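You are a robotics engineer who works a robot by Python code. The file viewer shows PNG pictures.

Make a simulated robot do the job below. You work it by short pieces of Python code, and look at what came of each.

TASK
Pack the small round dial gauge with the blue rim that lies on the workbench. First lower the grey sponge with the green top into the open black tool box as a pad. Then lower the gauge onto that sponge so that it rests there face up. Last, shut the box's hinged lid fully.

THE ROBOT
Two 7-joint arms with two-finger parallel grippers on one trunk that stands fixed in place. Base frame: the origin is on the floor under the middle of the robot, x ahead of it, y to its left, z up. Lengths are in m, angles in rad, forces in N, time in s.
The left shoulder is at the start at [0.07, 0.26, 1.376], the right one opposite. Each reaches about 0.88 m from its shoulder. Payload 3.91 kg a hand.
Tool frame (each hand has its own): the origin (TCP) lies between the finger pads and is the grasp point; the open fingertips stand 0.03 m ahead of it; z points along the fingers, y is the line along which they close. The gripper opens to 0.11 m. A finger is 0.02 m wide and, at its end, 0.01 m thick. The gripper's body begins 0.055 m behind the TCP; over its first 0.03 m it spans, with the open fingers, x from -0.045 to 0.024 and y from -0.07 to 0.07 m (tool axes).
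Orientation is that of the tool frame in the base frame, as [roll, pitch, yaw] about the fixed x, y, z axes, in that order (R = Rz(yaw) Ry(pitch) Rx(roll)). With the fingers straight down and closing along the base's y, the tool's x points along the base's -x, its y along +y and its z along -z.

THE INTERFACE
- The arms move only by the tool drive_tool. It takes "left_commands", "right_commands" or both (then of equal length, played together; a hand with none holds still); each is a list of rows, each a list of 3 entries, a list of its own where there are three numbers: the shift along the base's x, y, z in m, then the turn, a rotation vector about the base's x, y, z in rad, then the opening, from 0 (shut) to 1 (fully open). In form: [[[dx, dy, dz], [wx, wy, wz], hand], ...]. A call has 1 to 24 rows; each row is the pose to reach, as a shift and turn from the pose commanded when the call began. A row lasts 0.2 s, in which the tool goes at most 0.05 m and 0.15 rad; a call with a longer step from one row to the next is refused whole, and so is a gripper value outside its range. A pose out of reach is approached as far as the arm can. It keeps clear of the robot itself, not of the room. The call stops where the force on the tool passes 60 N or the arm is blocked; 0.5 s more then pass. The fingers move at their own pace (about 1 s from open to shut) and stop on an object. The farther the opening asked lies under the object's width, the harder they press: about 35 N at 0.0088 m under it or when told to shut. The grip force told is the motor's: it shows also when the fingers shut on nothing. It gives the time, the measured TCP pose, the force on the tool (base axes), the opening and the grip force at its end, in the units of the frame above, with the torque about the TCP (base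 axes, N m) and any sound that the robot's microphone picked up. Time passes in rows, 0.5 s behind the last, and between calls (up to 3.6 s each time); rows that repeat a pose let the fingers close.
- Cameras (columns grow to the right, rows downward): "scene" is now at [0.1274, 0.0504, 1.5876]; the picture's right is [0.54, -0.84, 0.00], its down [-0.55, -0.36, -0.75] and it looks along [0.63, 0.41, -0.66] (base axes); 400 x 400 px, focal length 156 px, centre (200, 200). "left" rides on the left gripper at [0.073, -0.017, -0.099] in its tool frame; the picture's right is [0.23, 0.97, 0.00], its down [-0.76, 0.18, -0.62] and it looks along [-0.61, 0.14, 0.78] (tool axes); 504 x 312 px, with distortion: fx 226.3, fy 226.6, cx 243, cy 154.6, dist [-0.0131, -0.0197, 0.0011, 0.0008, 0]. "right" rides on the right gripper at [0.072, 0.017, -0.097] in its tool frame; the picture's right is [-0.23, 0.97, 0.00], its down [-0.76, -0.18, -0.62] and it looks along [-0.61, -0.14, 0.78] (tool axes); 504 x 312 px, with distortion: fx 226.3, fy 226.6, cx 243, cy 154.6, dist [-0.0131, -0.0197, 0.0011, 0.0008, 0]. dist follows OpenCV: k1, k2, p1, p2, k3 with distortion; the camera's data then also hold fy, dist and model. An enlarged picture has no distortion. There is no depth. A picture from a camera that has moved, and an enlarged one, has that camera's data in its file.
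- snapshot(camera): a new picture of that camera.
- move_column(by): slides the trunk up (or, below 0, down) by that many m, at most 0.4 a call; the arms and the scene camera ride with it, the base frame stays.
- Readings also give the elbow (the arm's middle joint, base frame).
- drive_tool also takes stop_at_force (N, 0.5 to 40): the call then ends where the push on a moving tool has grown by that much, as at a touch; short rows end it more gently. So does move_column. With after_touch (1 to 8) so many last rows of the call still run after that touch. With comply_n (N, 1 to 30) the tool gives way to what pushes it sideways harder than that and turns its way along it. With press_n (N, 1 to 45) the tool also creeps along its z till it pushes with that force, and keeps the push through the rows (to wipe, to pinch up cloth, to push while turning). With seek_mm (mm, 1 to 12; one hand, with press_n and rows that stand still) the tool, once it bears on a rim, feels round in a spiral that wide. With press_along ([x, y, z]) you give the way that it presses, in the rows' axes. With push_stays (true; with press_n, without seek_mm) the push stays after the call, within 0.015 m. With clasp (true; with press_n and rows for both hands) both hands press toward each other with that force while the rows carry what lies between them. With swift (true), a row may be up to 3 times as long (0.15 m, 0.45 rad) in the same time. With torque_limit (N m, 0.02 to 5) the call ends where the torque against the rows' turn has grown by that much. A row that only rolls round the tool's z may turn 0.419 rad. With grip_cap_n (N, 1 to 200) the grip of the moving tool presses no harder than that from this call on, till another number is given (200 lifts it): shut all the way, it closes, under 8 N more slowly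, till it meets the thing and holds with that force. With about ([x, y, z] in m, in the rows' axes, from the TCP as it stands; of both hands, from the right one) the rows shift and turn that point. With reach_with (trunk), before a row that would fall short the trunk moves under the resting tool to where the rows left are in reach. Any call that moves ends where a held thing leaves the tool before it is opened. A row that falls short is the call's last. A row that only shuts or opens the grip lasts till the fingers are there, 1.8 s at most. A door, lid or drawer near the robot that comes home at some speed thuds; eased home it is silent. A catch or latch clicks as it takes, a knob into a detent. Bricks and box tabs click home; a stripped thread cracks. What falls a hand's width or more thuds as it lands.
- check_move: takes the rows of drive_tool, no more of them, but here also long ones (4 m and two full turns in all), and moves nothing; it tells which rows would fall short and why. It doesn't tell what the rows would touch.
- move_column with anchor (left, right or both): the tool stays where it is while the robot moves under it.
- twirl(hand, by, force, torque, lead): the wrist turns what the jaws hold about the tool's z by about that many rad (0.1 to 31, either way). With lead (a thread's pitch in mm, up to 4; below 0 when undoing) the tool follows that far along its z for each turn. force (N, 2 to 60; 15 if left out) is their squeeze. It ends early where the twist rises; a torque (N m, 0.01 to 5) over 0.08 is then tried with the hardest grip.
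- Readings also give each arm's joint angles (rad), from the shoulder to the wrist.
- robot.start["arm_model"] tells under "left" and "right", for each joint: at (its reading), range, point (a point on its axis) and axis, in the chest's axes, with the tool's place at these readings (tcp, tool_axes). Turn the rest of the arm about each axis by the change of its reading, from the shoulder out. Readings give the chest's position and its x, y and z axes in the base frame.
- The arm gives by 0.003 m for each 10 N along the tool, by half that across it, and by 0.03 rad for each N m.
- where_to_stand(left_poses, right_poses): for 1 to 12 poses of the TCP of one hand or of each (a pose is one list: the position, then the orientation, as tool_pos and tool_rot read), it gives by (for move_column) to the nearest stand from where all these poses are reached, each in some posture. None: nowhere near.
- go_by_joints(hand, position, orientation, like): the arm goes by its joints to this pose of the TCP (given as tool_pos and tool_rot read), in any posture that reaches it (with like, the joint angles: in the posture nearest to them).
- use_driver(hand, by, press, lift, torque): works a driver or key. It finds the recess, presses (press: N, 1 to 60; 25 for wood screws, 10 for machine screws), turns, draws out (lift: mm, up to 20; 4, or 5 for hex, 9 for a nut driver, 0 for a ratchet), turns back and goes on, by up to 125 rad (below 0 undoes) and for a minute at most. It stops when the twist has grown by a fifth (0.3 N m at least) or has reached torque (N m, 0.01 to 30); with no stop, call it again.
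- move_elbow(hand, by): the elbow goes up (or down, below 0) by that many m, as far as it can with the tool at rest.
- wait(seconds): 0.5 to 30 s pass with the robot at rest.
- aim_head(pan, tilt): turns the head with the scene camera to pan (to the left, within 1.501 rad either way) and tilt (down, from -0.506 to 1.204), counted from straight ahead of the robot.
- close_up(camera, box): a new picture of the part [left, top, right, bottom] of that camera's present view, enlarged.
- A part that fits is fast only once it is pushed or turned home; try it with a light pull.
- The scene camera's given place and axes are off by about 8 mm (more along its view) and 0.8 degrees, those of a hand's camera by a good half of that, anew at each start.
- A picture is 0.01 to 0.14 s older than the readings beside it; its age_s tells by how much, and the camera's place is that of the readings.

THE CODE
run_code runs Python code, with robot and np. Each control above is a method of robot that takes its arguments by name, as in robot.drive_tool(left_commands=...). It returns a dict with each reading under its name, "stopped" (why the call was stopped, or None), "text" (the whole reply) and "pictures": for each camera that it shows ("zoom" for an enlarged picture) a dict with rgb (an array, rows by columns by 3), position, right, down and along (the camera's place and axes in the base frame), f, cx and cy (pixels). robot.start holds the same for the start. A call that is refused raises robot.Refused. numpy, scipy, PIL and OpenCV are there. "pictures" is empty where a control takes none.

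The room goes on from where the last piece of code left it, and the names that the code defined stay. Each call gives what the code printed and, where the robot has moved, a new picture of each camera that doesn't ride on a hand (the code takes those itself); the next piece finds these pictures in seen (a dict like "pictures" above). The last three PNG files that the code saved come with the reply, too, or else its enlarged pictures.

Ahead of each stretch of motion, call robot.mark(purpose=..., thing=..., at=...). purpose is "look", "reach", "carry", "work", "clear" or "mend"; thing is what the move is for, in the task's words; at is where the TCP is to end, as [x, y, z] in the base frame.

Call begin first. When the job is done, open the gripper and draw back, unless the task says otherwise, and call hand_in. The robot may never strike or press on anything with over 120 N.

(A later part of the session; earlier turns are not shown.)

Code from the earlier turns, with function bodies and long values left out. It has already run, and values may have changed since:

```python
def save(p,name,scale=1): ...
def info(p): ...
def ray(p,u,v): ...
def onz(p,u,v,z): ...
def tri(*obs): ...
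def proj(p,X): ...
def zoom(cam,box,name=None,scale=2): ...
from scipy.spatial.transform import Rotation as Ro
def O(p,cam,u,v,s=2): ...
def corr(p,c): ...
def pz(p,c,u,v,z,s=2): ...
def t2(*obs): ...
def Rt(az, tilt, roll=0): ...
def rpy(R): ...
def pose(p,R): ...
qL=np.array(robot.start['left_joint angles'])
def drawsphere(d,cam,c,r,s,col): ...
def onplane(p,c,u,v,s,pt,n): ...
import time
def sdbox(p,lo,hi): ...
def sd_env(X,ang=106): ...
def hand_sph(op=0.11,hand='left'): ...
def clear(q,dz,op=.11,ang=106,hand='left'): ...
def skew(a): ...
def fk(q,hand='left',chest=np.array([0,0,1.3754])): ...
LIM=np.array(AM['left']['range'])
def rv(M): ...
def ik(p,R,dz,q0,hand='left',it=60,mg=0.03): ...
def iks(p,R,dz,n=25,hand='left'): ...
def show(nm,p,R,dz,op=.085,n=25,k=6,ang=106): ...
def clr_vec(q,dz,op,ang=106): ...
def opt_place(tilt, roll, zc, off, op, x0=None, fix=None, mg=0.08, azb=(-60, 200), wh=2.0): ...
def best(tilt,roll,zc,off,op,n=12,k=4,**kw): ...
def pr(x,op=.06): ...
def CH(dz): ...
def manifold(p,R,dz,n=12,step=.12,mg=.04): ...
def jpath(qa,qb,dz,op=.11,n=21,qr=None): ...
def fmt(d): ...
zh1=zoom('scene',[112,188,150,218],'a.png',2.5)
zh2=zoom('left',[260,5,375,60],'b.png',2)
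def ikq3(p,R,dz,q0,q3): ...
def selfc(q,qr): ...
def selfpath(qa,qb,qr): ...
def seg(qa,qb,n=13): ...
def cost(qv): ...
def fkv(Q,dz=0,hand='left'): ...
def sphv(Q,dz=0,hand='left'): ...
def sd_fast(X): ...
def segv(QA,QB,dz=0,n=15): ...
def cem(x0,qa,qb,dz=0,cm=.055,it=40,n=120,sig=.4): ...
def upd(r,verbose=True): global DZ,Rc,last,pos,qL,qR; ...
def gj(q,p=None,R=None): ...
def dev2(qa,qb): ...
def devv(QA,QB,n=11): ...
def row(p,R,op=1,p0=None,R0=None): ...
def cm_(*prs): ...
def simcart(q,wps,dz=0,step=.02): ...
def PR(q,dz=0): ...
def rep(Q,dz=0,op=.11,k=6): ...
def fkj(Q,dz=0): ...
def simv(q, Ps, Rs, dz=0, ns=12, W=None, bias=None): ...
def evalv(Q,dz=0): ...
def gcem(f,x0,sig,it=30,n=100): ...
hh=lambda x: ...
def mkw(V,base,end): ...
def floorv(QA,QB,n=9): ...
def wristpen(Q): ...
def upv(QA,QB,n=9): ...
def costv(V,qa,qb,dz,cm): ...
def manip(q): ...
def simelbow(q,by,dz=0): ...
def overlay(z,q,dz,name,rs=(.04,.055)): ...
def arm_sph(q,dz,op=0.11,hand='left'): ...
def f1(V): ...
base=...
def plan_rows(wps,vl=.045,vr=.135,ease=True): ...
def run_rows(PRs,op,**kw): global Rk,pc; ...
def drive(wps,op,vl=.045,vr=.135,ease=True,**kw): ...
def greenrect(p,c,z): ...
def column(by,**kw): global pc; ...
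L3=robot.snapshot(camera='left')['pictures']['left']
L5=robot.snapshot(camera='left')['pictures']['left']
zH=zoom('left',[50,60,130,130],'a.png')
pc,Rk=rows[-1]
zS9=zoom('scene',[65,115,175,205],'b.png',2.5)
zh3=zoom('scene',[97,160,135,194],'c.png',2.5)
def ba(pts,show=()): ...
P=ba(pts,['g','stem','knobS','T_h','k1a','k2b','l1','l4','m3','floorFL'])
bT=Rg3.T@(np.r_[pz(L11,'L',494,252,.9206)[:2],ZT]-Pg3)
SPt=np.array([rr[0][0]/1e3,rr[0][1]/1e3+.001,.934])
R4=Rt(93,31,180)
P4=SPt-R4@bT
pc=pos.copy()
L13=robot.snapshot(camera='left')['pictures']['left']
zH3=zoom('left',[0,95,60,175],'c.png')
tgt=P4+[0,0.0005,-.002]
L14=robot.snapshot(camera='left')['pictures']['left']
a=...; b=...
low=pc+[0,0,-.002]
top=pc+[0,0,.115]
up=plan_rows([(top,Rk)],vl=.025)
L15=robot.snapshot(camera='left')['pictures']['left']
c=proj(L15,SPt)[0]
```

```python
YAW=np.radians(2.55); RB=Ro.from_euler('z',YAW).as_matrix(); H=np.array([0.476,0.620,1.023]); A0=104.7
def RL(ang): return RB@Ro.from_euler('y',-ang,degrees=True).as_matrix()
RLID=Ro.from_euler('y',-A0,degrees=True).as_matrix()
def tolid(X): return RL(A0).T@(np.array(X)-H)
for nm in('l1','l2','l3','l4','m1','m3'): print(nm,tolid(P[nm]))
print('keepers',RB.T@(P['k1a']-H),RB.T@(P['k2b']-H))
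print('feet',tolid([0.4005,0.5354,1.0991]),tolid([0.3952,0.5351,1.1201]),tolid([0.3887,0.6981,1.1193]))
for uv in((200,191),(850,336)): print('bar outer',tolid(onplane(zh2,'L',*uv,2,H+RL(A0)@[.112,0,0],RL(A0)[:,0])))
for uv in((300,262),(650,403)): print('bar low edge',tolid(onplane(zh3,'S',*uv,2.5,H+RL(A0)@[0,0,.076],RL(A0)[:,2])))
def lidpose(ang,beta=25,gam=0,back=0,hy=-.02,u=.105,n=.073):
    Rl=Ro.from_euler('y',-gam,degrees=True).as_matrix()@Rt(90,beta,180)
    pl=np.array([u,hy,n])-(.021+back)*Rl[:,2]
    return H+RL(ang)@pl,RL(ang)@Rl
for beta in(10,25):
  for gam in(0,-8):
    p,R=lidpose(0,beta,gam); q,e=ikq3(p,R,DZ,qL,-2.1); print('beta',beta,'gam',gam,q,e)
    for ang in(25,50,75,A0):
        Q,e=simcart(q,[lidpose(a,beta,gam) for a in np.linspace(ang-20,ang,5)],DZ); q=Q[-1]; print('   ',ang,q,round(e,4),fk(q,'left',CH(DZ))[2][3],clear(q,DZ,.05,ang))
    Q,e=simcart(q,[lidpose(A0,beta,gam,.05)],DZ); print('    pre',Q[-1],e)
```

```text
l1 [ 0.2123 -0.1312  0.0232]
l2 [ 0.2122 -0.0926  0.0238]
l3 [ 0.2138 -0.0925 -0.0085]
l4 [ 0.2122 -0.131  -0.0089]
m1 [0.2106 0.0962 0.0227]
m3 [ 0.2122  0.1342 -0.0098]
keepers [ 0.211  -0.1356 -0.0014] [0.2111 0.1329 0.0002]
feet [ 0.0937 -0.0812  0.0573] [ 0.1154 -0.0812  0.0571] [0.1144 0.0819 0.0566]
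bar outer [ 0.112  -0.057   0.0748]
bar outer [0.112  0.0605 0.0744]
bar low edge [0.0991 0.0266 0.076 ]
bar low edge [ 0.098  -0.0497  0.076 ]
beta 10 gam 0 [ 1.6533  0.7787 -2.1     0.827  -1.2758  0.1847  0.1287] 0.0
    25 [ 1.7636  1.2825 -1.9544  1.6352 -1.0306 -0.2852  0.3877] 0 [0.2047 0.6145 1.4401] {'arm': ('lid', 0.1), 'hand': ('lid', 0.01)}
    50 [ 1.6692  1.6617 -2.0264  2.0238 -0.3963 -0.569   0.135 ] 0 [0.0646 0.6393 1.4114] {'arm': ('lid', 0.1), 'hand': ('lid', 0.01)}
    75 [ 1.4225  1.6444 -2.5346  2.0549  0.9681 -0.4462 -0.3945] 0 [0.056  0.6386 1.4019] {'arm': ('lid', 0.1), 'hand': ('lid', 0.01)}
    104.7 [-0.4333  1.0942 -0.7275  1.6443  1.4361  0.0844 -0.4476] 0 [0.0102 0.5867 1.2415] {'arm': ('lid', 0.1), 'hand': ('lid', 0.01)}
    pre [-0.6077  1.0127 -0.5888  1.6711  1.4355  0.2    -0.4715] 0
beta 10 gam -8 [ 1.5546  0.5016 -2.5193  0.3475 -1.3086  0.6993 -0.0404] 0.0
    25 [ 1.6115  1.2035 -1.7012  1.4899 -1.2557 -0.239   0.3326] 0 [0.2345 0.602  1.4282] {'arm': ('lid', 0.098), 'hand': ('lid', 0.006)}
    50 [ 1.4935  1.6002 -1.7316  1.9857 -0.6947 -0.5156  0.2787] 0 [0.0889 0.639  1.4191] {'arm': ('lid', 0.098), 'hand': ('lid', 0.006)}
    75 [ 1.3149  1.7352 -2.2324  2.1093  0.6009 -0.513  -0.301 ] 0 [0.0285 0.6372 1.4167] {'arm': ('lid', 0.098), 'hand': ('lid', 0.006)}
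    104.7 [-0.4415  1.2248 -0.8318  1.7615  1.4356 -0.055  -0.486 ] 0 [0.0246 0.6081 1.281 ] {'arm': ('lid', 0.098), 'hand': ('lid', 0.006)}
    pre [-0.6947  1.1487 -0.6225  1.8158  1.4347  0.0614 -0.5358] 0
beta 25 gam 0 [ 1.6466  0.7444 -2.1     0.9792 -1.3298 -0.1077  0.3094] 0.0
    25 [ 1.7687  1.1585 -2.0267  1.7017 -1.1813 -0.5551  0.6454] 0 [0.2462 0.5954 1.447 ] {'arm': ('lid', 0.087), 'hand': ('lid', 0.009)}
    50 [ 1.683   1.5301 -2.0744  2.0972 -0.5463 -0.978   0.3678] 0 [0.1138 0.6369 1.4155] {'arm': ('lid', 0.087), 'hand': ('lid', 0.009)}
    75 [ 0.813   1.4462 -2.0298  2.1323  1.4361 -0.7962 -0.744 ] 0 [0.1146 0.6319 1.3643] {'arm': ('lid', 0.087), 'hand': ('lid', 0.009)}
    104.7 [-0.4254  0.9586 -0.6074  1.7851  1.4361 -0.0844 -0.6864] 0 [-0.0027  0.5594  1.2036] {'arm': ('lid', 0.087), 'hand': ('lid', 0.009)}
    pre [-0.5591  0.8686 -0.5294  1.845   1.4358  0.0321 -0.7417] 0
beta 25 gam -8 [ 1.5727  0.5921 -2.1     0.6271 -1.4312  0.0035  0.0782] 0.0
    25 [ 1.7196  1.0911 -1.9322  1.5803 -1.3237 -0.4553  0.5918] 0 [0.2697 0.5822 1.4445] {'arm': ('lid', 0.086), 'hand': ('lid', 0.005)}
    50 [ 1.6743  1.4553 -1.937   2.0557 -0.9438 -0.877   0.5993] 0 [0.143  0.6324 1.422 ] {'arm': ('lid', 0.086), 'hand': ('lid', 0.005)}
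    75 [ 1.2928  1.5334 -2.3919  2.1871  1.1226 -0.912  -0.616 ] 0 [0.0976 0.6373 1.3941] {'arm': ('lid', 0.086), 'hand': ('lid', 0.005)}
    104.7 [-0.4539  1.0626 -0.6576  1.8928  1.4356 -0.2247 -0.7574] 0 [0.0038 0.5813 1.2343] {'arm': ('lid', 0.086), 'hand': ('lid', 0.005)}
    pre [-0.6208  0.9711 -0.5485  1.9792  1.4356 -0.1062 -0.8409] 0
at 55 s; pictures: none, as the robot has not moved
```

```python
def lidpose(ang,beta=25,gam=0,back=0,hy=-.015,u=.1045):
    Rl=Ro.from_euler('y',-gam,degrees=True).as_matrix()@Rt(90,beta,180)
    tipn=.057+.003+.0095*np.sin(np.radians(beta))+.016*abs(np.sin(np.radians(gam)))
    pl=np.array([u,hy,.070])+((.070-tipn)/-Rl[2,2]-.03-back)*Rl[:,2]
    return H+RL(ang)@pl,RL(ang)@Rl
def f2(V):
    Ps,Rs=mkw(V,base,ends); Q,err=simv(qL,Ps,Rs,DZ,ns=8); na=8*(len(base)+1)
    L,rot,c,s0_,s1_,mg=evalv(Q[:,3:na+1],DZ).T; L=L+np.linalg.norm(Ps[:,0]-pos,axis=1)*3/8; rot=rot+np.linalg.norm(Ro.from_matrix(Rs[:,0]@Rc.T).as_rotvec(),axis=1)*3/8
    mg=np.minimum(Q-LIM[:,0],LIM[:,1]-Q)[:,3:].min((1,2))
    return L+.12*rot+30*(hh(.035-c)+hh(.06-s0_)+hh(.04-s1_)+hh(err-.008))+4*hh(.12-mg)+.03*np.abs(np.diff(Q,axis=1)).sum((1,2))+2*hh(Q[:,:,1].max(1)-1.42)+2*hh(-2.25-Q[:,:,2].min(1))
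t0=time.time(); sols=[]
for beta in(15,30,40):
    ends=[lidpose(A0,beta,0,.06),lidpose(A0,beta)]+[lidpose(a,beta) for a in(78,52,26,0)]
    base=[(np.array([.53,.53,1.27]),lidpose(20,beta)[1]),(np.array([.38,.55,1.29]),lidpose(55,beta)[1]),(np.array([.29,.56,1.19]),lidpose(85,beta)[1])]
    f,x=gcem(f2,np.zeros(18),[.02,.03,.02,.12,.12,.12]*3,it=70,n=100); Ps,Rs=mkw(x[None],base,ends); w=list(zip(Ps[0],Rs[0])); sols.append(w)
    print(beta,round(f,2),round(time.time()-t0),'\n',np.c_[Ps[0],Rs[0][:,:,2]][:4]); print(cm_(*w)); q=qL
    for ww in w:
        Q,e=simcart(q,[ww],DZ); q=Q[-1]; print('   ',q.round(2),round(e,3))
```

```text
15 11.89 5 
 [[ 0.5366  0.5878  1.2845 -0.0023  0.5124 -0.8587]
 [ 0.2744  0.5928  1.4252  0.0538  0.5288 -0.847 ]
 [ 0.1535  0.6051  1.3303  0.9543  0.2807 -0.1026]
 [ 0.3068  0.5762  1.0862  0.9219  0.3001  0.2451]]
left hand would fall short: row 2, 3, 4, 5, 6, 7, 8, 9 (row 2: joint 3, 5 at its end (1 is at the shoulder); short by 0.262 m and 0.052 rad; another posture of the arm reaches the last pose; with reach_with the robot looks for a place from which the rows are in reach)
    [ 2.21  0.74 -2.53  1.44 -1.44  0.05  0.5 ] 0
    [ 2.94  0.64 -2.54  2.48 -1.44  0.5   1.21] 0.172
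    [ 2.49  2.54 -1.05  2.4  -1.44  0.16  0.08] 0.234
    [ 2.24  2.54 -2.54  1.89  0.18  0.31 -0.64] 0.151
    [ 2.42  2.54 -2.54  1.84  0.08  0.25 -0.7 ] 0.089
    [ 2.56  2.54 -2.54  2.09 -0.17 -0.4  -0.79] 0.005
    [ 2.94  2.26 -2.54  2.04 -1.06 -0.8  -0.23] 0.009
    [ 2.94  2.04 -2.54  1.91 -1.36 -0.58 -0.04] 0.122
    [ 2.94  2.06 -2.54  1.78 -1.44 -0.57 -0.21] 0.24
30 10.73 10 
 [[ 0.5737  0.5894  1.2988  0.8028  0.3693 -0.4682]
 [ 0.3692  0.6023  1.3628  0.9199  0.3819 -0.0895]
 [ 0.2651  0.5884  1.2222  0.9195  0.3828 -0.0889]
 [ 0.3142  0.5558  1.0879  0.8146  0.5368  0.2198]]
left hand would fall short: row 4, 5, 6, 7, 8, 9 (row 4: joint 2, 3 at its end (1 is at the shoulder); short by 0.128 m and 0.541 rad; another posture of the arm reaches the last pose; with reach_with the robot looks for a place from which the rows are in reach)
    [ 1.96  1.42 -1.97  1.94 -0.74 -0.76  0.16] 0
    [ 2.09  2.22 -1.88  2.44 -0.33 -0.69 -0.44] 0
    [ 1.89  2.53 -2.46  2.39  0.41 -0.26 -1.06] 0
    [ 2.2   2.54 -2.54  2.11  0.27 -0.1  -0.61] 0.147
    [ 2.38  2.54 -2.54  2.01  0.19 -0.11 -0.65] 0.125
    [ 2.6   2.54 -2.54  2.18 -0.1  -0.7  -0.82] 0.048
    [ 2.94  2.45 -2.54  2.15 -0.83 -1.12 -0.53] 0.035
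    [ 2.94  2.22 -2.54  2.   -1.23 -0.94 -0.27] 0.142
    [ 2.94  2.26 -2.54  1.88 -1.29 -0.98 -0.52] 0.248
40 4.43 16 
 [[ 0.5176  0.5555  1.3128 -0.084   0.4429 -0.8927]
 [ 0.3813  0.4991  1.3252  0.4271  0.4606 -0.7781]
 [ 0.2927  0.4592  1.1986  0.9281  0.0553 -0.3682]
 [ 0.3221  0.5435  1.0898  0.7116  0.6751  0.1944]]
left hand would fall short: row 1, 2, 3, 4, 5, 6, 7 (row 1: joint 3, 5 at its end (1 is at the shoulder); short by 0.013 m and 0.035 rad; another posture of the arm reaches the last pose; with reach_with the robot looks for a place from which the rows are in reach)
    [ 2.29  0.73 -2.54  1.51 -1.44  0.19  1.25] 0.026
    [ 2.68  0.93 -2.54  2.48 -1.44 -0.17  1.78] 0.046
    [ 1.89  2.42 -2.44  2.48 -0.   -0.29 -0.54] 0.08
    [ 2.23  2.54 -2.54  2.21  0.31 -0.37 -0.61] 0.171
    [ 2.4   2.54 -2.54  2.1   0.24 -0.34 -0.64] 0.147
    [ 2.65  2.54 -2.54  2.23 -0.06 -0.88 -0.85] 0.079
    [ 2.94  2.51 -2.54  2.2  -0.68 -1.26 -0.7 ] 0.059
    [ 2.94  2.48 -2.54  2.09 -0.8  -1.27 -0.86] 0.15
    [ 2.94  2.54 -2.54  2.02 -0.75 -1.37 -1.25] 0.242
at 55 s; pictures: scene
```

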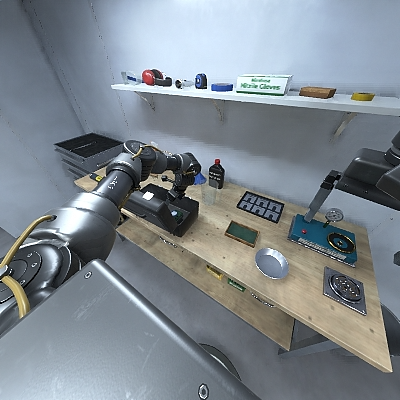

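```python
def sh(pr_,dzs): return (pr_[0]+[0,0,dzs],pr_[1])
for dzl in(-.08,-.13,-.18):
  for beta in(0,15):
    s=DZ-dzl
    w=[(np.array([.56,.54,1.27]),Rt(60,35,140)@np.eye(3)),(np.array([.40,.56,1.30]),lidpose(70,beta)[1]),sh(lidpose(A0,beta,0,.075),s),sh(lidpose(A0,beta),s)]+[sh(lidpose(a,beta),s) for a in(84,63,42,21,0)]
    w[0]=(w[0][0],lidpose(25,beta)[1])
    print(dzl,beta,cm_(*w)[:140]); q=qL
    for ww in w:
        Q,e=simcart(q,[ww],DZ); q=Q[-1]; print('   ',q.round(2),round(e,3))
```

```text
-0.08 0 every row is in reach
    [ 1.97  1.2  -1.83  1.62 -1.29 -0.04  0.46] 0
    [ 2.08  2.11 -1.9   2.33 -0.59 -0.33  0.01] 0
    [ 2.12  2.54 -2.51  2.02  0.33  0.45 -0.61] 0
    [ 2.3   2.43 -2.54  2.01  0.26  0.28 -0.62] 0
    [ 2.04  2.19 -2.23  2.15  0.   -0.11 -0.36] 0
    [ 1.84  1.92 -1.79  2.11 -0.55 -0.24  0.06] 0
    [ 1.84  1.59 -1.58  1.85 -1.11 -0.15  0.27] 0
    [ 1.88  1.23 -1.65  1.37 -1.44 -0.01  0.19] 0
    [ 1.89  0.68 -2.41  0.57 -1.43  0.67 -0.12] 0
-0.08 15 left hand would fall short: row 3, 4 (row 3: joint 2, 3 at its end (1 is at the shoulder); short by 0.03 m and 0.122 rad; another posture of
    [ 2.    1.1  -1.9   1.71 -1.41 -0.27  0.67] 0
    [ 2.16  2.05 -1.99  2.46 -0.68 -0.77  0.14] 0
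    [ 2.08  2.54 -2.54  2.22  0.44  0.09 -0.66] 0.039
    [ 2.38  2.54 -2.54  2.15  0.27 -0.03 -0.72] 0.018
    [ 2.23  2.26 -2.38  2.3   0.07 -0.52 -0.51] 0
    [ 1.93  1.86 -1.86  2.25 -0.66 -0.68  0.2 ] 0
    [ 1.93  1.51 -1.69  1.99 -1.27 -0.47  0.52] 0
    [ 2.04  1.17 -1.91  1.55 -1.44 -0.21  0.43] 0
    [ 1.96  0.74 -2.28  0.92 -1.44  0.23  0.15] 0
-0.13 0 every row is in reach
    [ 1.97  1.2  -1.83  1.62 -1.29 -0.04  0.46] 0
    [ 2.08  2.11 -1.9   2.33 -0.59 -0.33  0.01] 0
    [ 2.06  2.53 -2.36  2.13  0.27  0.36 -0.55] 0
    [ 2.21  2.38 -2.42  2.1   0.26  0.18 -0.54] 0
    [ 1.92  2.16 -2.01  2.2  -0.07 -0.15 -0.23] 0
    [ 1.72  1.9  -1.51  2.11 -0.69 -0.2   0.17] 0
    [ 1.72  1.55 -1.28  1.81 -1.3  -0.11  0.29] 0
    [ 2.18  1.17 -1.96  1.34 -1.44  0.11  0.2 ] 0
    [ 2.02  0.67 -2.54  0.65 -1.44  0.74 -0.09] 0.007
-0.13 15 every row is in reach
    [ 2.    1.1  -1.9   1.71 -1.41 -0.27  0.67] 0
    [ 2.16  2.05 -1.99  2.46 -0.68 -0.77  0.14] 0
    [ 2.07  2.54 -2.54  2.33  0.51 -0.   -0.7 ] 0.01
    [ 2.33  2.46 -2.54  2.25  0.37 -0.15 -0.71] 0
    [ 2.    2.14 -2.14  2.35  0.06 -0.59 -0.32] 0
    [ 1.69  1.82 -1.46  2.27 -0.86 -0.61  0.39] 0
    [ 2.07  1.47 -1.65  1.96 -1.44 -0.4   0.55] 0
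    [ 2.28  1.1  -2.13  1.53 -1.44 -0.09  0.44] 0
    [ 2.08  0.68 -2.45  0.89 -1.44  0.38  0.12] 0
-0.18 0 left hand would fall short: row 9 (row 9: joint 3, 5 at its end (1 is at the shoulder); short by 0.012 m and 0.087 rad; another posture of t
    [ 1.97  1.2  -1.83  1.62 -1.29 -0.04  0.46] 0
    [ 2.08  2.11 -1.9   2.33 -0.59 -0.33  0.01] 0
    [ 2.03  2.53 -2.2   2.21  0.2   0.27 -0.46] 0
    [ 2.16  2.35 -2.26  2.18  0.19  0.09 -0.46] 0
    [ 1.84  2.14 -1.78  2.23 -0.2  -0.17 -0.09] 0
    [ 1.65  1.86 -1.26  2.1  -0.85 -0.14  0.27] 0
    [ 2.18  1.48 -1.6   1.75 -1.43 -0.07  0.3 ] 0
    [ 2.39  1.09 -2.18  1.28 -1.44  0.24  0.19] 0
    [ 2.16  0.7  -2.54  0.78 -1.44  0.68 -0.02] 0.025
-0.18 15 left hand would fall short: row 7 (row 7: joint 5 at its end (1 is at the shoulder); short by 0.024 m and 0.175 rad; another posture of the 
    [ 2.    1.1  -1.9   1.71 -1.41 -0.27  0.67] 0
    [ 2.16  2.05 -1.99  2.46 -0.68 -0.77  0.14] 0
    [ 2.04  2.53 -2.42  2.43  0.47 -0.12 -0.67] 0.0
    [ 2.2   2.34 -2.44  2.34  0.46 -0.28 -0.63] 0
    [ 1.73  2.09 -1.8   2.39 -0.03 -0.62 -0.1 ] 0
    [ 1.42  1.79 -1.04  2.25 -1.03 -0.51  0.52] 0
    [ 2.77  1.36 -2.35  1.92 -1.4  -0.27  0.58] 0
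    [ 2.5   1.   -2.4   1.49 -1.37  0.07  0.44] 0
    [ 2.18  0.66 -2.54  0.92 -1.44  0.44  0.12] 0.012
at 55 s; pictures: scene
```

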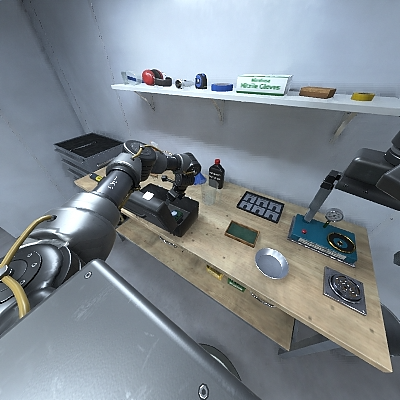

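```python
res=[]
qo=np.array([2.2,2.35,-2.3,2.1,0.15,0.15,-0.5])
for dzl in(-.07,-.10,-.13):
  for beta in(0,8,15):
    for gam in(0,5):
      for hy in(-.025,.0,.025):
        p,R=lidpose(A0,beta,gam,.04,hy); q,e1=ikq3(p,R,dzl,qo,-2.25)
        Q,e=simcart(q,[lidpose(A0,beta,gam,0,hy)]+[lidpose(a,beta,gam,0,hy) for a in(84,63,42,21,0)],dzl,step=.03)
        res.append((round(max(e,e1),3),dzl,beta,gam,hy,q.round(2),Q[-1].round(2)))
res=[r_ for r_ in res if r_[0]==0]; res.sort(key=lambda r_:max(-r_[5][2],r_[5][1],-r_[6][2])+hh(.6-r_[6][3]))
for r_ in res[:14]: print(*r_)
```

```text
0 -0.1 8 0 0.0 [ 2.22  2.53 -2.48  2.12  0.3   0.18 -0.64] [ 1.96  0.69 -2.41  0.68 -1.44  0.49 -0.05]
0 -0.1 8 5 0.025 [ 2.29  2.53 -2.5   2.    0.35  0.31 -0.6 ] [ 1.96  0.8  -2.22  0.71 -1.44  0.31 -0.08]
0 -0.1 15 0 0.025 [ 2.25  2.53 -2.51  2.13  0.38  0.06 -0.66] [ 1.95  0.7  -2.37  0.69 -1.44  0.34 -0.04]
0 -0.13 8 0 -0.025 [ 2.19  2.53 -2.45  2.25  0.3   0.07 -0.66] [ 2.06  0.67 -2.47  0.81 -1.44  0.53  0.05]
0 -0.13 8 5 0.0 [ 2.25  2.53 -2.47  2.13  0.35  0.2  -0.62] [ 2.07  0.79 -2.32  0.85 -1.44  0.36  0.03]
0 -0.13 15 0 0.0 [ 2.22  2.53 -2.49  2.26  0.38 -0.05 -0.69] [ 2.06  0.68 -2.47  0.82 -1.44  0.4   0.06]
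0 -0.13 15 5 0.025 [ 2.27  2.53 -2.5   2.15  0.43  0.08 -0.64] [ 2.06  0.79 -2.31  0.85 -1.44  0.23  0.04]
0 -0.07 0 0 -0.025 [ 2.24  2.54 -2.52  2.03  0.24  0.37 -0.66] [ 1.89  0.72 -2.31  0.66 -1.44  0.56 -0.07]
0 -0.07 0 5 0.0 [ 2.31  2.54 -2.54  1.9   0.28  0.51 -0.63] [ 1.87  0.83 -2.12  0.69 -1.44  0.39 -0.11]
0 -0.1 0 0 -0.025 [ 2.22  2.54 -2.43  2.09  0.19  0.31 -0.63] [ 1.95  0.68 -2.45  0.65 -1.44  0.67 -0.07]
0 -0.1 0 5 -0.025 [ 2.26  2.54 -2.51  2.04  0.29  0.4  -0.65] [ 1.99  0.83 -2.19  0.85 -1.44  0.41  0.02]
0 -0.1 0 5 0.0 [ 2.29  2.54 -2.45  1.97  0.23  0.45 -0.61] [ 1.96  0.79 -2.26  0.68 -1.44  0.5  -0.1 ]
0 -0.13 0 5 -0.025 [ 2.24  2.54 -2.43  2.11  0.24  0.34 -0.61] [ 2.07  0.78 -2.32  0.82 -1.44  0.51  0.01]
0 -0.13 0 5 0.0 [ 2.27  2.54 -2.37  2.03  0.17  0.39 -0.58] [ 2.03  0.74 -2.41  0.65 -1.44  0.62 -0.12]
at 55 s; pictures: none, as the robot has not moved
```

```python
DZL=-.11; s=DZ-DZL; BE,GA,HY=0,4,-.005
pg,Rg=lidpose(A0,BE,GA,0,HY); Rpre=lidpose(85,BE,GA,0,HY)[1]
tipg=pg+.03*Rg[:,2]; ppre=tipg+RB@[-.05,0,-.003]-.03*Rpre[:,2]; print(pg,tipg,ppre)
def f2(V):
    Ps,Rs=mkw(V,base,[sh((ppre,Rpre),s)]); Q,err=simv(qL,Ps,Rs,DZ,ns=10)
    L,rot,c,s0_,s1_,mg=evalv(Q,DZ).T; mg=np.minimum(Q-LIM[:,0],LIM[:,1]-Q)[:,4:].min((1,2))
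    return L+.12*rot+30*(hh(.03-c)+hh(.06-s0_)+hh(.04-s1_)+hh(err-.008))+4*hh(.17-mg)+.03*np.abs(np.diff(Q,axis=1)).sum((1,2))+2*hh(-2.2-Q[:,:,2].min(1))
base=[(np.array([.55,.56,1.26]),lidpose(28,10)[1]),(np.array([.42,.59,1.32]),lidpose(60,3)[1])]
f,x=gcem(f2,np.zeros(12),[.02,.02,.02,.1,.1,.1]*2,it=60,n=100); Ps,Rs=mkw(x[None],base,[sh((ppre,Rpre),s)]); wl=list(zip(Ps[0],Rs[0]))
print(f,np.c_[Ps[0],Rs[0][:,:,2]]); Q,e=simcart(qL,wl,DZ); print(e); rep(Q,DZ,.06,k=7)
print('descent',[clear(Q[-1],d,.06,A0)['hand'] for d in np.linspace(DZ,DZL,6)])
wrest=[sh((pg,Rg),s)]+[sh(lidpose(a,BE,GA,0,HY),s) for a in(90,75,60,45,30,15,0,-2)]
print(cm_(*wl,*wrest)); q=Q[-1]
for ww in wrest:
    Q,e=simcart(q,[ww],DZ); q=Q[-1]; print('   ',q.round(2),round(e,3),fk(q,'left',CH(DZL))[2][3])
```

```text
[0.3621 0.6099 1.0996] [0.3905 0.6112 1.1092] [0.3106 0.6076 1.1067]
1.181119443311218 [[ 0.5676  0.5999  1.3177  0.9734  0.0093 -0.2291]
 [ 0.3119  0.6112  1.3413  0.9999  0.0141  0.0085]
 [ 0.3106  0.6076  1.2666  0.9989  0.0445 -0.0175]]
0
  clearance arm 0.042 hand 0.032 self [0.3287 0.2372]
     [ 1.7457  1.0104 -2.0153  1.5598 -1.1677 -0.4318  0.5914] [0.5793 0.557  1.1475] [0.2936 0.5655 1.4516] 0.053
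     [ 1.8147  1.3326 -1.9378  1.795  -0.823  -0.4973  0.3932] [0.5748 0.5737 1.2137] [0.1865 0.6208 1.4431] 0.043
     [ 1.7981  1.5604 -1.9139  1.869  -0.3528 -0.369   0.1759] [0.5702 0.5903 1.2799] [0.1044 0.638  1.4229] 0.057
     [ 1.7755  1.7991 -1.9394  1.9956 -0.0202 -0.2242  0.0424] [0.5086 0.6025 1.3232] [0.0158 0.635  1.403 ] 0.076
     [ 1.751   2.209  -1.9259  2.1999  0.064  -0.022  -0.1104] [0.3709 0.6086 1.3358] [-0.1271  0.5811  1.3787] 0.138
     [ 1.8483  2.394  -2.1853  2.1846  0.1583  0.1309 -0.4132] [0.3106 0.6076 1.2666] [-0.1757  0.5358  1.337 ] 0.153
descent [('lid', 0.035), ('lid', 0.034), ('lid', 0.037), ('lid', 0.031), ('lid', 0.03), ('lid', 0.034)]
every row is in reach
    [ 2.28  2.39 -2.52  2.    0.35  0.31 -0.57] 0 [-0.115   0.5313  1.0748]
    [ 2.07  2.24 -2.29  2.12  0.18  0.02 -0.42] 0 [-0.1111  0.5712  1.145 ]
    [ 1.86  2.08 -1.96  2.14 -0.13 -0.16 -0.16] 0 [-0.0809  0.6036  1.208 ]
    [ 1.75  1.9  -1.63  2.08 -0.59 -0.2   0.1 ] 0 [-0.0222  0.6278  1.2472]
    [ 1.73  1.67 -1.43  1.9  -1.03 -0.14  0.23] 0 [0.0619 0.6395 1.2686]
    [ 1.77  1.42 -1.39  1.61 -1.37 -0.09  0.21] 0 [0.1545 0.6293 1.2887]
    [ 2.05  1.15 -1.87  1.24 -1.44  0.1   0.13] 0 [0.2361 0.5928 1.3409]
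    [ 1.98  0.75 -2.35  0.67 -1.44  0.57 -0.1 ] 0 [0.3458 0.5018 1.3629]
    [ 1.93  0.66 -2.49  0.53 -1.44  0.74 -0.16] 0 [0.3683 0.4779 1.3524]
at 55 s; pictures: scene
```

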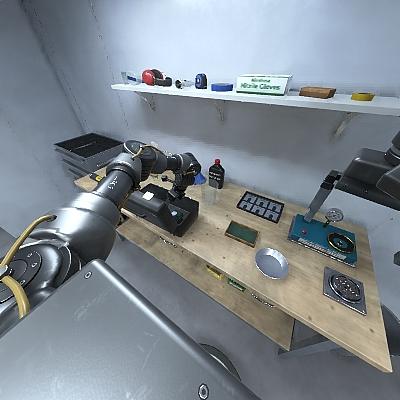

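```python
robot.mark(purpose='look',thing="box's hinged lid",at=[float(x) for x in pos])
r=robot.aim_head(pan=1.15,tilt=0.72); upd(r)
S16=robot.snapshot(camera='scene')['pictures']['scene']; save(S16,'a.png',2)
print(proj(S16,[[-.18,.54,1.17],[-.115,.53,1.07]])*2)
```

```text
t 55.9 stopped None pos [0.5829, 0.5411, 1.0798] z [-0.0259  0.5178 -0.8551] y [ 0.999   0.0436 -0.0039] 
  q [ 1.576  0.637 -2.11   1.073 -1.37  -0.22   0.536] dz 0.0500 F [0.6, 0.1, -0.6] T [0.0, -0.01, 0.03] w 0.0678 0.0
[[149.3146 486.4504]
 [213.5931 507.5131]]
at 56 s; pictures: scene, a.png
```

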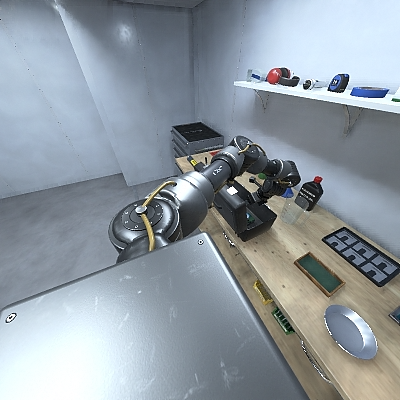

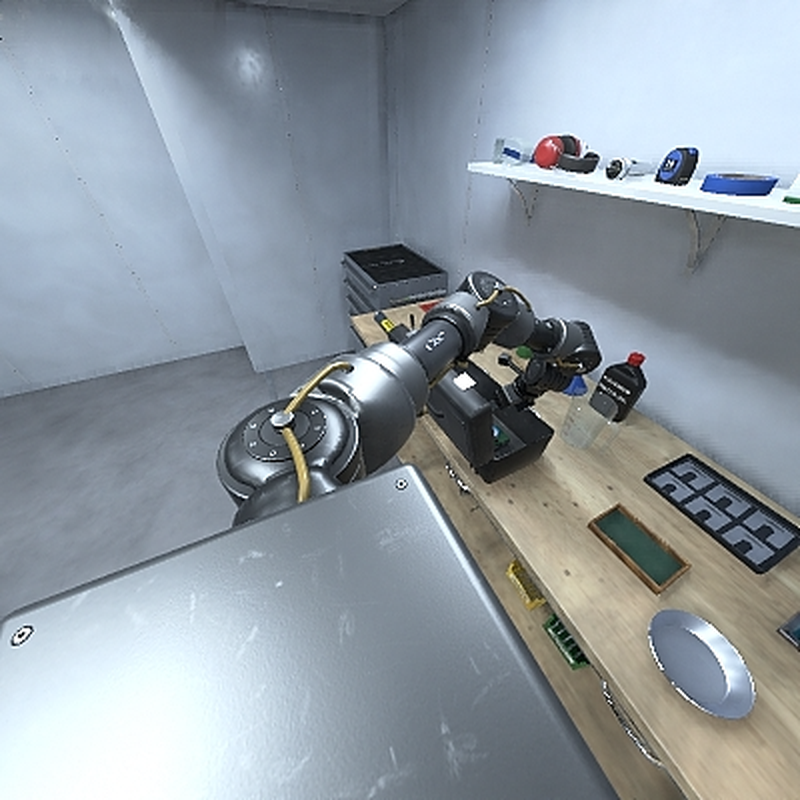

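```python
def slerp(A,B,t): return Ro.from_rotvec(Ro.from_matrix(B@A.T).as_rotvec()*t).as_matrix()@A
w=[(np.array([.585,.57,1.215]),slerp(Rk,wl[0][1],.52)),(np.array([.568,.597,1.312]),slerp(Rk,wl[0][1],.95)),(np.array([.50,.604,1.342]),slerp(wl[0][1],wl[1][1],.3)),(np.array([.345,.61,1.342]),slerp(wl[0][1],wl[1][1],.85)),(np.array([.312,.609,1.315]),wl[2][1]),wl[2]]
Q,e=simcart(qL,w,DZ); print(e,cm_(*w,*wrest)); rep(Q,DZ,.06,k=3)
c=[clr_vec(q,DZ,.06,A0) for q in Q]; ok=min(min(x[0].min(),x[1].min()) for x in c); print(ok)
if ok>.028 and e==0:
    robot.mark(purpose='reach',thing="box's hinged lid (its handle)",at=[float(x) for x in pg])
    rows=plan_rows(w,.04,.125); print(len(rows)); r=run_rows(rows,.52)
    print([clear(qL,d,.06,A0) for d in (DZ,DZL)])
    if not r['stopped'] and np.linalg.norm(pos-wl[2][0])<.006:
        r=column(DZL-DZ)
L17=robot.snapshot(camera='left')['pictures']['left']; save(L17,'a.png',2)
Sx=robot.snapshot(camera='scene')['pictures']['scene']; c=proj(Sx,tipg)[0]; zS17=zoom('scene',[c[0]-40,c[1]-45,c[0]+50,c[1]+45],'b.png',2.5)
```

```text
0 every row is in reach
  clearance arm 0.055 hand 0.032 self [0.3286 0.2369]
     [ 1.8145  1.5516 -1.9016  1.8651 -0.3946 -0.3705  0.1893] [0.5726 0.5896 1.2855] [0.1077 0.6377 1.4247] 0.064
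     [ 1.8934  2.4171 -2.1697  2.1847  0.0965  0.1317 -0.42  ] [0.3106 0.6076 1.2666] [-0.1774  0.5299  1.3246] 0.153
0.034790437523439154
21
t 60.6 stopped None pos [0.311, 0.6048, 1.2672] z [ 0.9985  0.0511 -0.0192] y [0.0189 0.007  0.9998] 
  q [ 1.897  2.428 -2.161  2.199  0.084  0.119 -0.414] dz 0.0481 F [-0.9, 0.0, 0.4] T [-0.02, 0.02, 0.02] w 0.0578 0.1
   {"left joints allow a turn about the tool's z of": [2.618, -3.316]}
[{'arm': ('lid', 0.159), 'hand': ('lid', 0.036)}, {'arm': ('lid', 0.148), 'hand': ('lid', 0.036)}]
t 63.1 stopped None pos [0.3079, 0.6057, 1.1079] z [ 0.9986  0.048  -0.0212] y [0.0209 0.007  0.9998] 
  q [ 1.897  2.428 -2.159  2.199  0.08   0.119 -0.414] dz -0.1108 F [-0.1, 0.1, -0.3] T [-0.03, -0.02, 0.01] w 0.0578 0.1
at 63 s; pictures: scene, a.png, b.png
```

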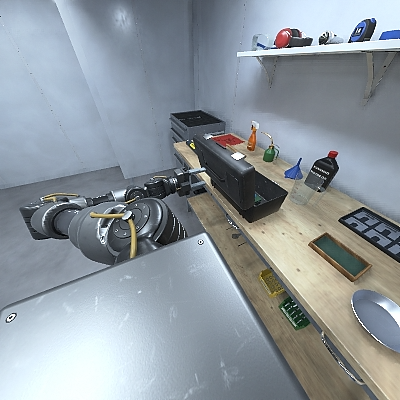

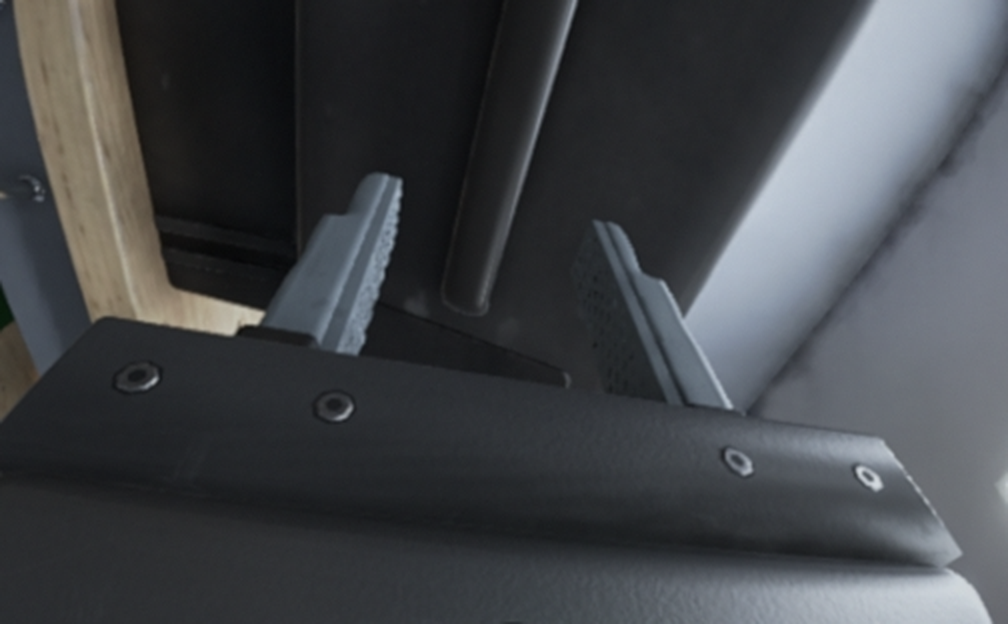

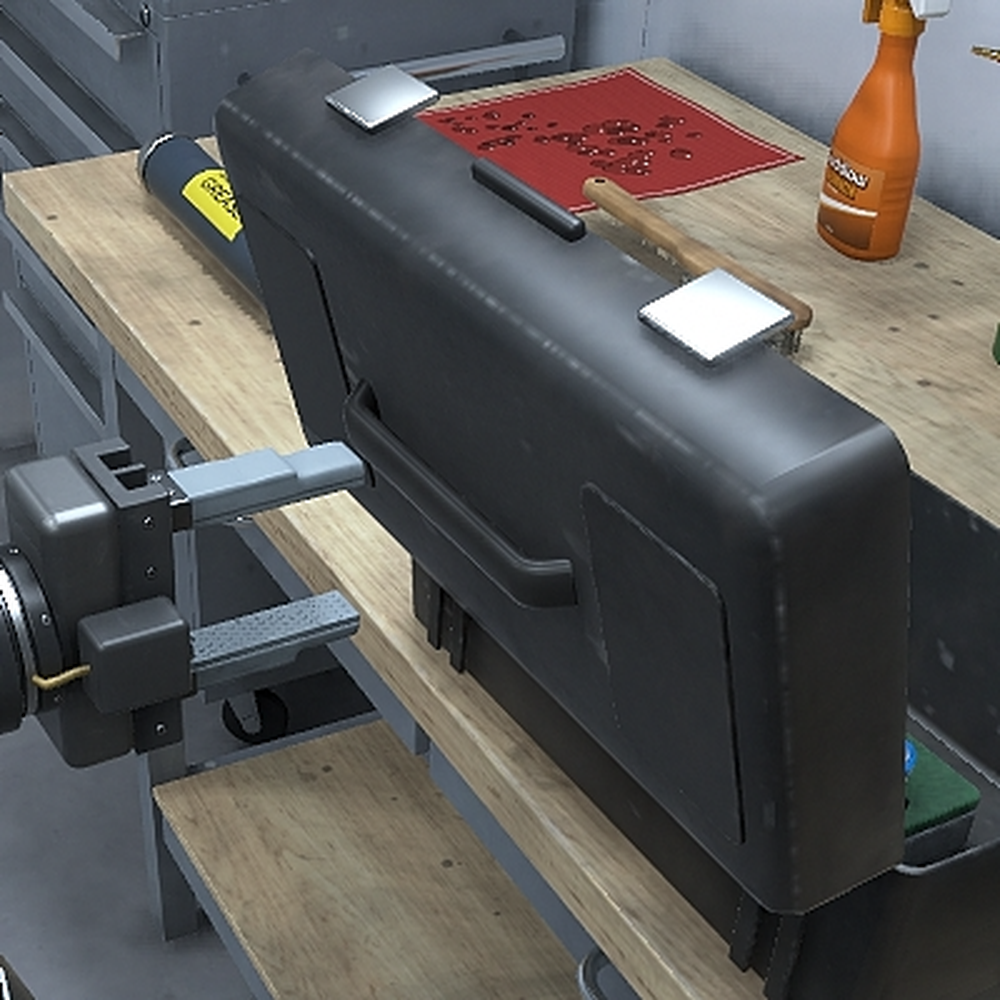

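```python
E_=[tolid(onplane(L17,'L',*uv,2,H+RL(A0)@[0,0,.072],RL(A0)[:,2])) for uv in((489,60),(558,60),(451,250),(505,250))]; print(np.array(E_))
print('panel',t2(O(L17,'L',570,378),O(zS17,'S',584,485,2.5),O(zh3,'S',733,20,2.5)))
print(proj(corr(zS17,'S'),[P['l1'],P['m1']])*2.5)
uc=np.mean([e_[0] for e_ in E_]); print(uc)
if abs(uc-.1045)<.004:
    UC=(uc+.1045)/2; pg,Rg=lidpose(A0,BE,GA,0,HY,UC); pc,Rk=pos.copy(),Rc.copy()
    pm,Rm=lidpose(A0,BE,GA,.018,HY,UC); Rm=slerp(Rk,Rg,.85); pm=pg+.012*Rg[:,2]-.03*Rm[:,2]
    w=[(pm,Rm),(pg,Rg)]; print(cm_(*w))
    robot.mark(purpose='reach',thing="box's hinged lid (its handle)",at=[float(x) for x in pg])
    r=drive(w,.45,vl=.012,vr=.08); print('tip in lid frame',tolid(pos+.03*Rc[:,2]))
    L18=robot.snapshot(camera='left')['pictures']['left']; save(L18,'a.png',2)
    zS18=zoom('scene',[c[0]-40,c[1]-45,c[0]+50,c[1]+45],'b.png',2.5)
```

```text
[[ 0.0962  0.0319  0.072 ]
 [ 0.1185  0.038   0.072 ]
 [ 0.0976 -0.043   0.072 ]
 [ 0.12   -0.0342  0.072 ]]
panel (array([0.3818, 0.5134, 1.1713]), [0.0027, 0.0013, 0.0016])
[[709.1678 365.2125]
 [367.2233 134.587 ]]
0.10808735517931496
every row is in reach
t 65.0 stopped None pos [0.363, 0.6089, 1.1015] z [0.9475 0.0403 0.3172] y [-0.317  -0.0124  0.9484] 
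  q [ 2.311  2.428 -2.48   2.014  0.262  0.302 -0.586] dz -0.1109 F [-0.1, -0.2, 0.3] T [0.02, -0.01, 0.01] w 0.0498 0.0
   {"left joints allow a turn about the tool's z of": [2.443, -3.665]}
tip in lid frame [ 0.1067 -0.0061  0.0598]
at 65 s; pictures: scene, a.png, b.png
```

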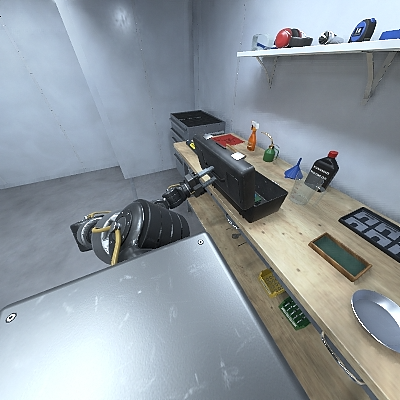

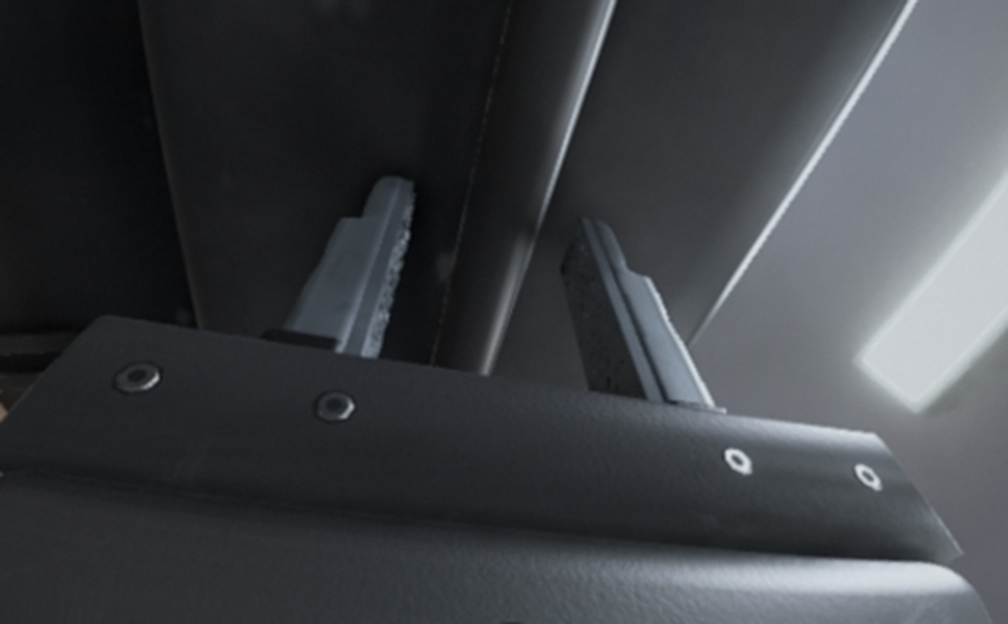

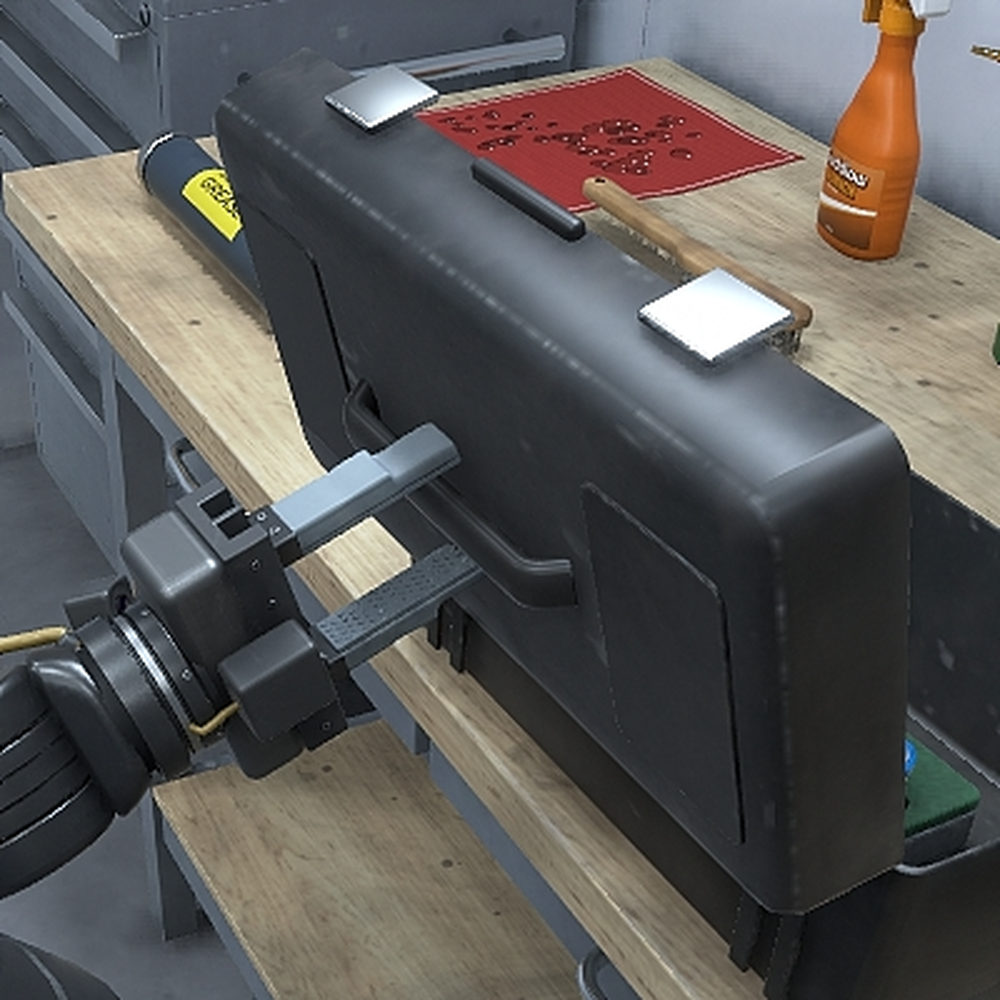

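```python
E_=np.array([Rc.T@(onplane(L18,'L',*uv,2,H+RL(A0)@[0,0,.072],RL(A0)[:,2])-pos) for uv in((458,250),(528,262))]); print(E_)
dy=float(np.clip(E_[:,1].mean(),-.003,.003))*.7; print(dy)
pc,Rk=pos.copy(),Rc.copy(); pn=pc+dy*Rk[:,1]
r=run_rows([(pn,Rk),(pn,Rk)],[.36,0],grip_cap_n=22)
print('tip in lid frame',tolid(pos+.03*Rc[:,2]))
L19=robot.snapshot(camera='left')['pictures']['left']; save(L19,'a.png',2)
zS19=zoom('scene',[c[0]-40,c[1]-45,c[0]+50,c[1]+45],'b.png',2.5)
pL_=tolid(pos); RL_=RL(A0).T@Rc
def arc(a): return H+RL(a)@pL_,RL(a)@RL_
print(cm_(*[arc(a) for a in np.linspace(100,-1,22)]))
```

```text
[[-0.0039 -0.0084  0.0172]
 [-0.0042  0.0131  0.0187]]
0.001645085262996786
t 66.8 stopped None pos [0.3617, 0.6078, 1.1021] z [0.9469 0.0397 0.3191] y [-0.3188 -0.0144  0.9477] 
  q [ 2.309  2.428 -2.478  2.016  0.264  0.304 -0.585] dz -0.1109 F [-0.5, -1.2, 0.2] T [0.01, -0.05, -0.03] w 0.022 20.9
   {"left joints allow a turn about the tool's z of": [2.443, -3.665]}
tip in lid frame [ 0.1077 -0.0072  0.061 ]
every row is in reach
at 67 s; pictures: scene, a.png, b.png
```

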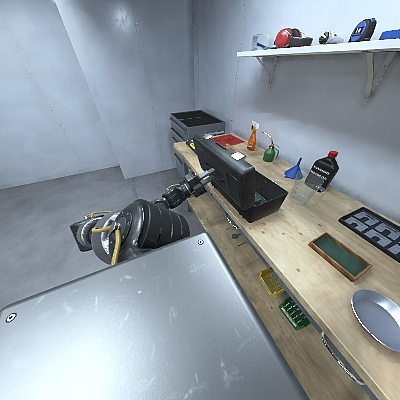

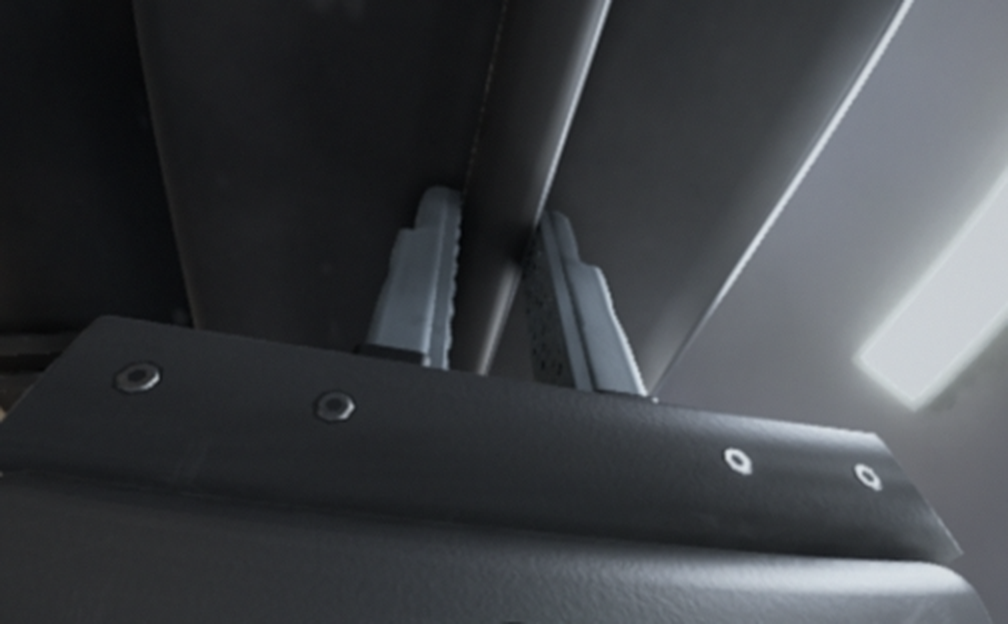

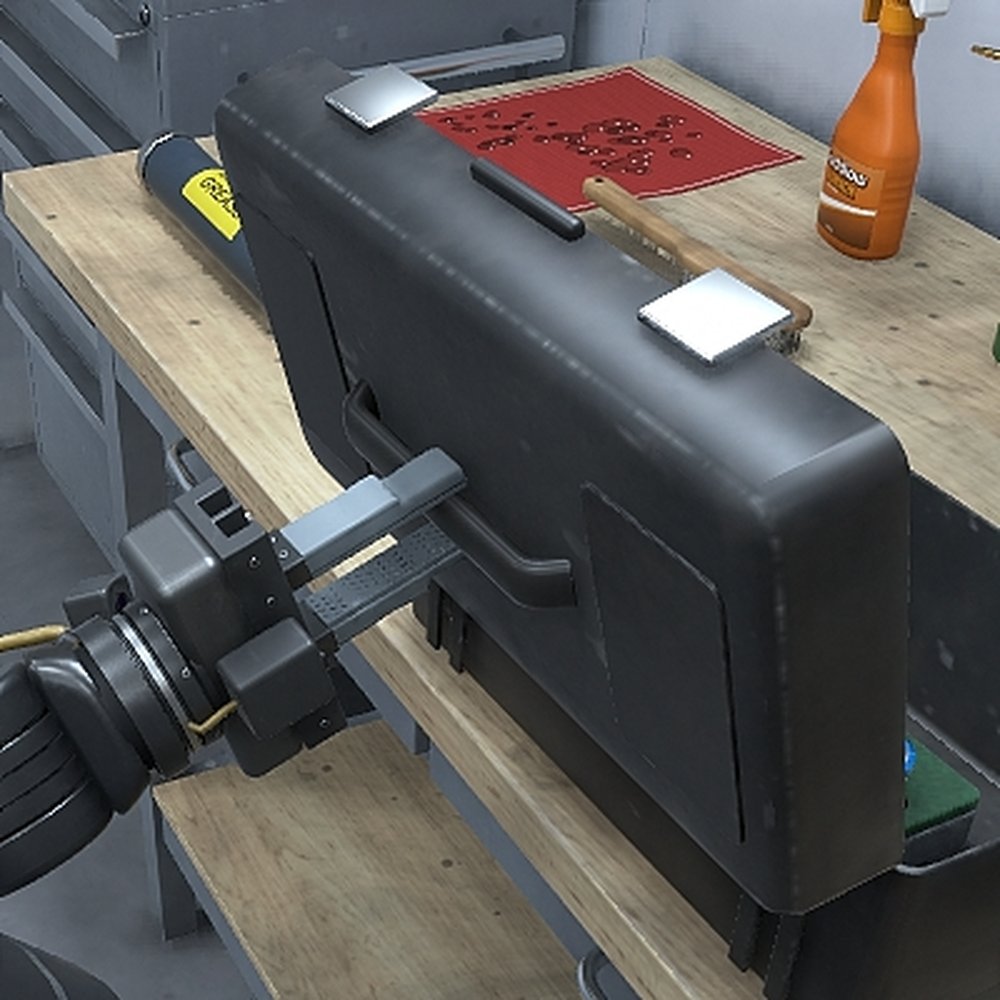

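```python
pc,Rk=pos.copy(),Rc.copy()
robot.mark(purpose='work',thing="box's hinged lid",at=[float(x) for x in arc(0)[0]])
angs=[103,100]+list(np.linspace(96,54,12))+[52]
r=run_rows([arc(a) for a in angs],0); print(pos-pc)
L20=robot.snapshot(camera='left')['pictures']['left']; save(L20,'a.png',2)
zS20=zoom('scene',[185,130,295,240],'b.png',2.5)
print(cm_(*[arc(a) for a in np.linspace(50,-1,20)]))
```

```text
t 70.1 stopped None pos [0.4698, 0.6144, 1.1621] z [ 0.8222  0.0359 -0.5681] y [0.5677 0.0223 0.823 ] 
  q [ 1.759  1.773 -1.511  1.991 -0.867 -0.169  0.197] dz -0.1107 F [-0.4, -0.3, -3.4] T [0.02, 0.38, -0.14] w 0.022 21.3
   {"left joints allow a turn about the tool's z of": [3.142, -2.793]}
[ 0.0001  0.0018 -0.0001]
every row is in reach
at 70 s; pictures: scene, a.png, b.png
```

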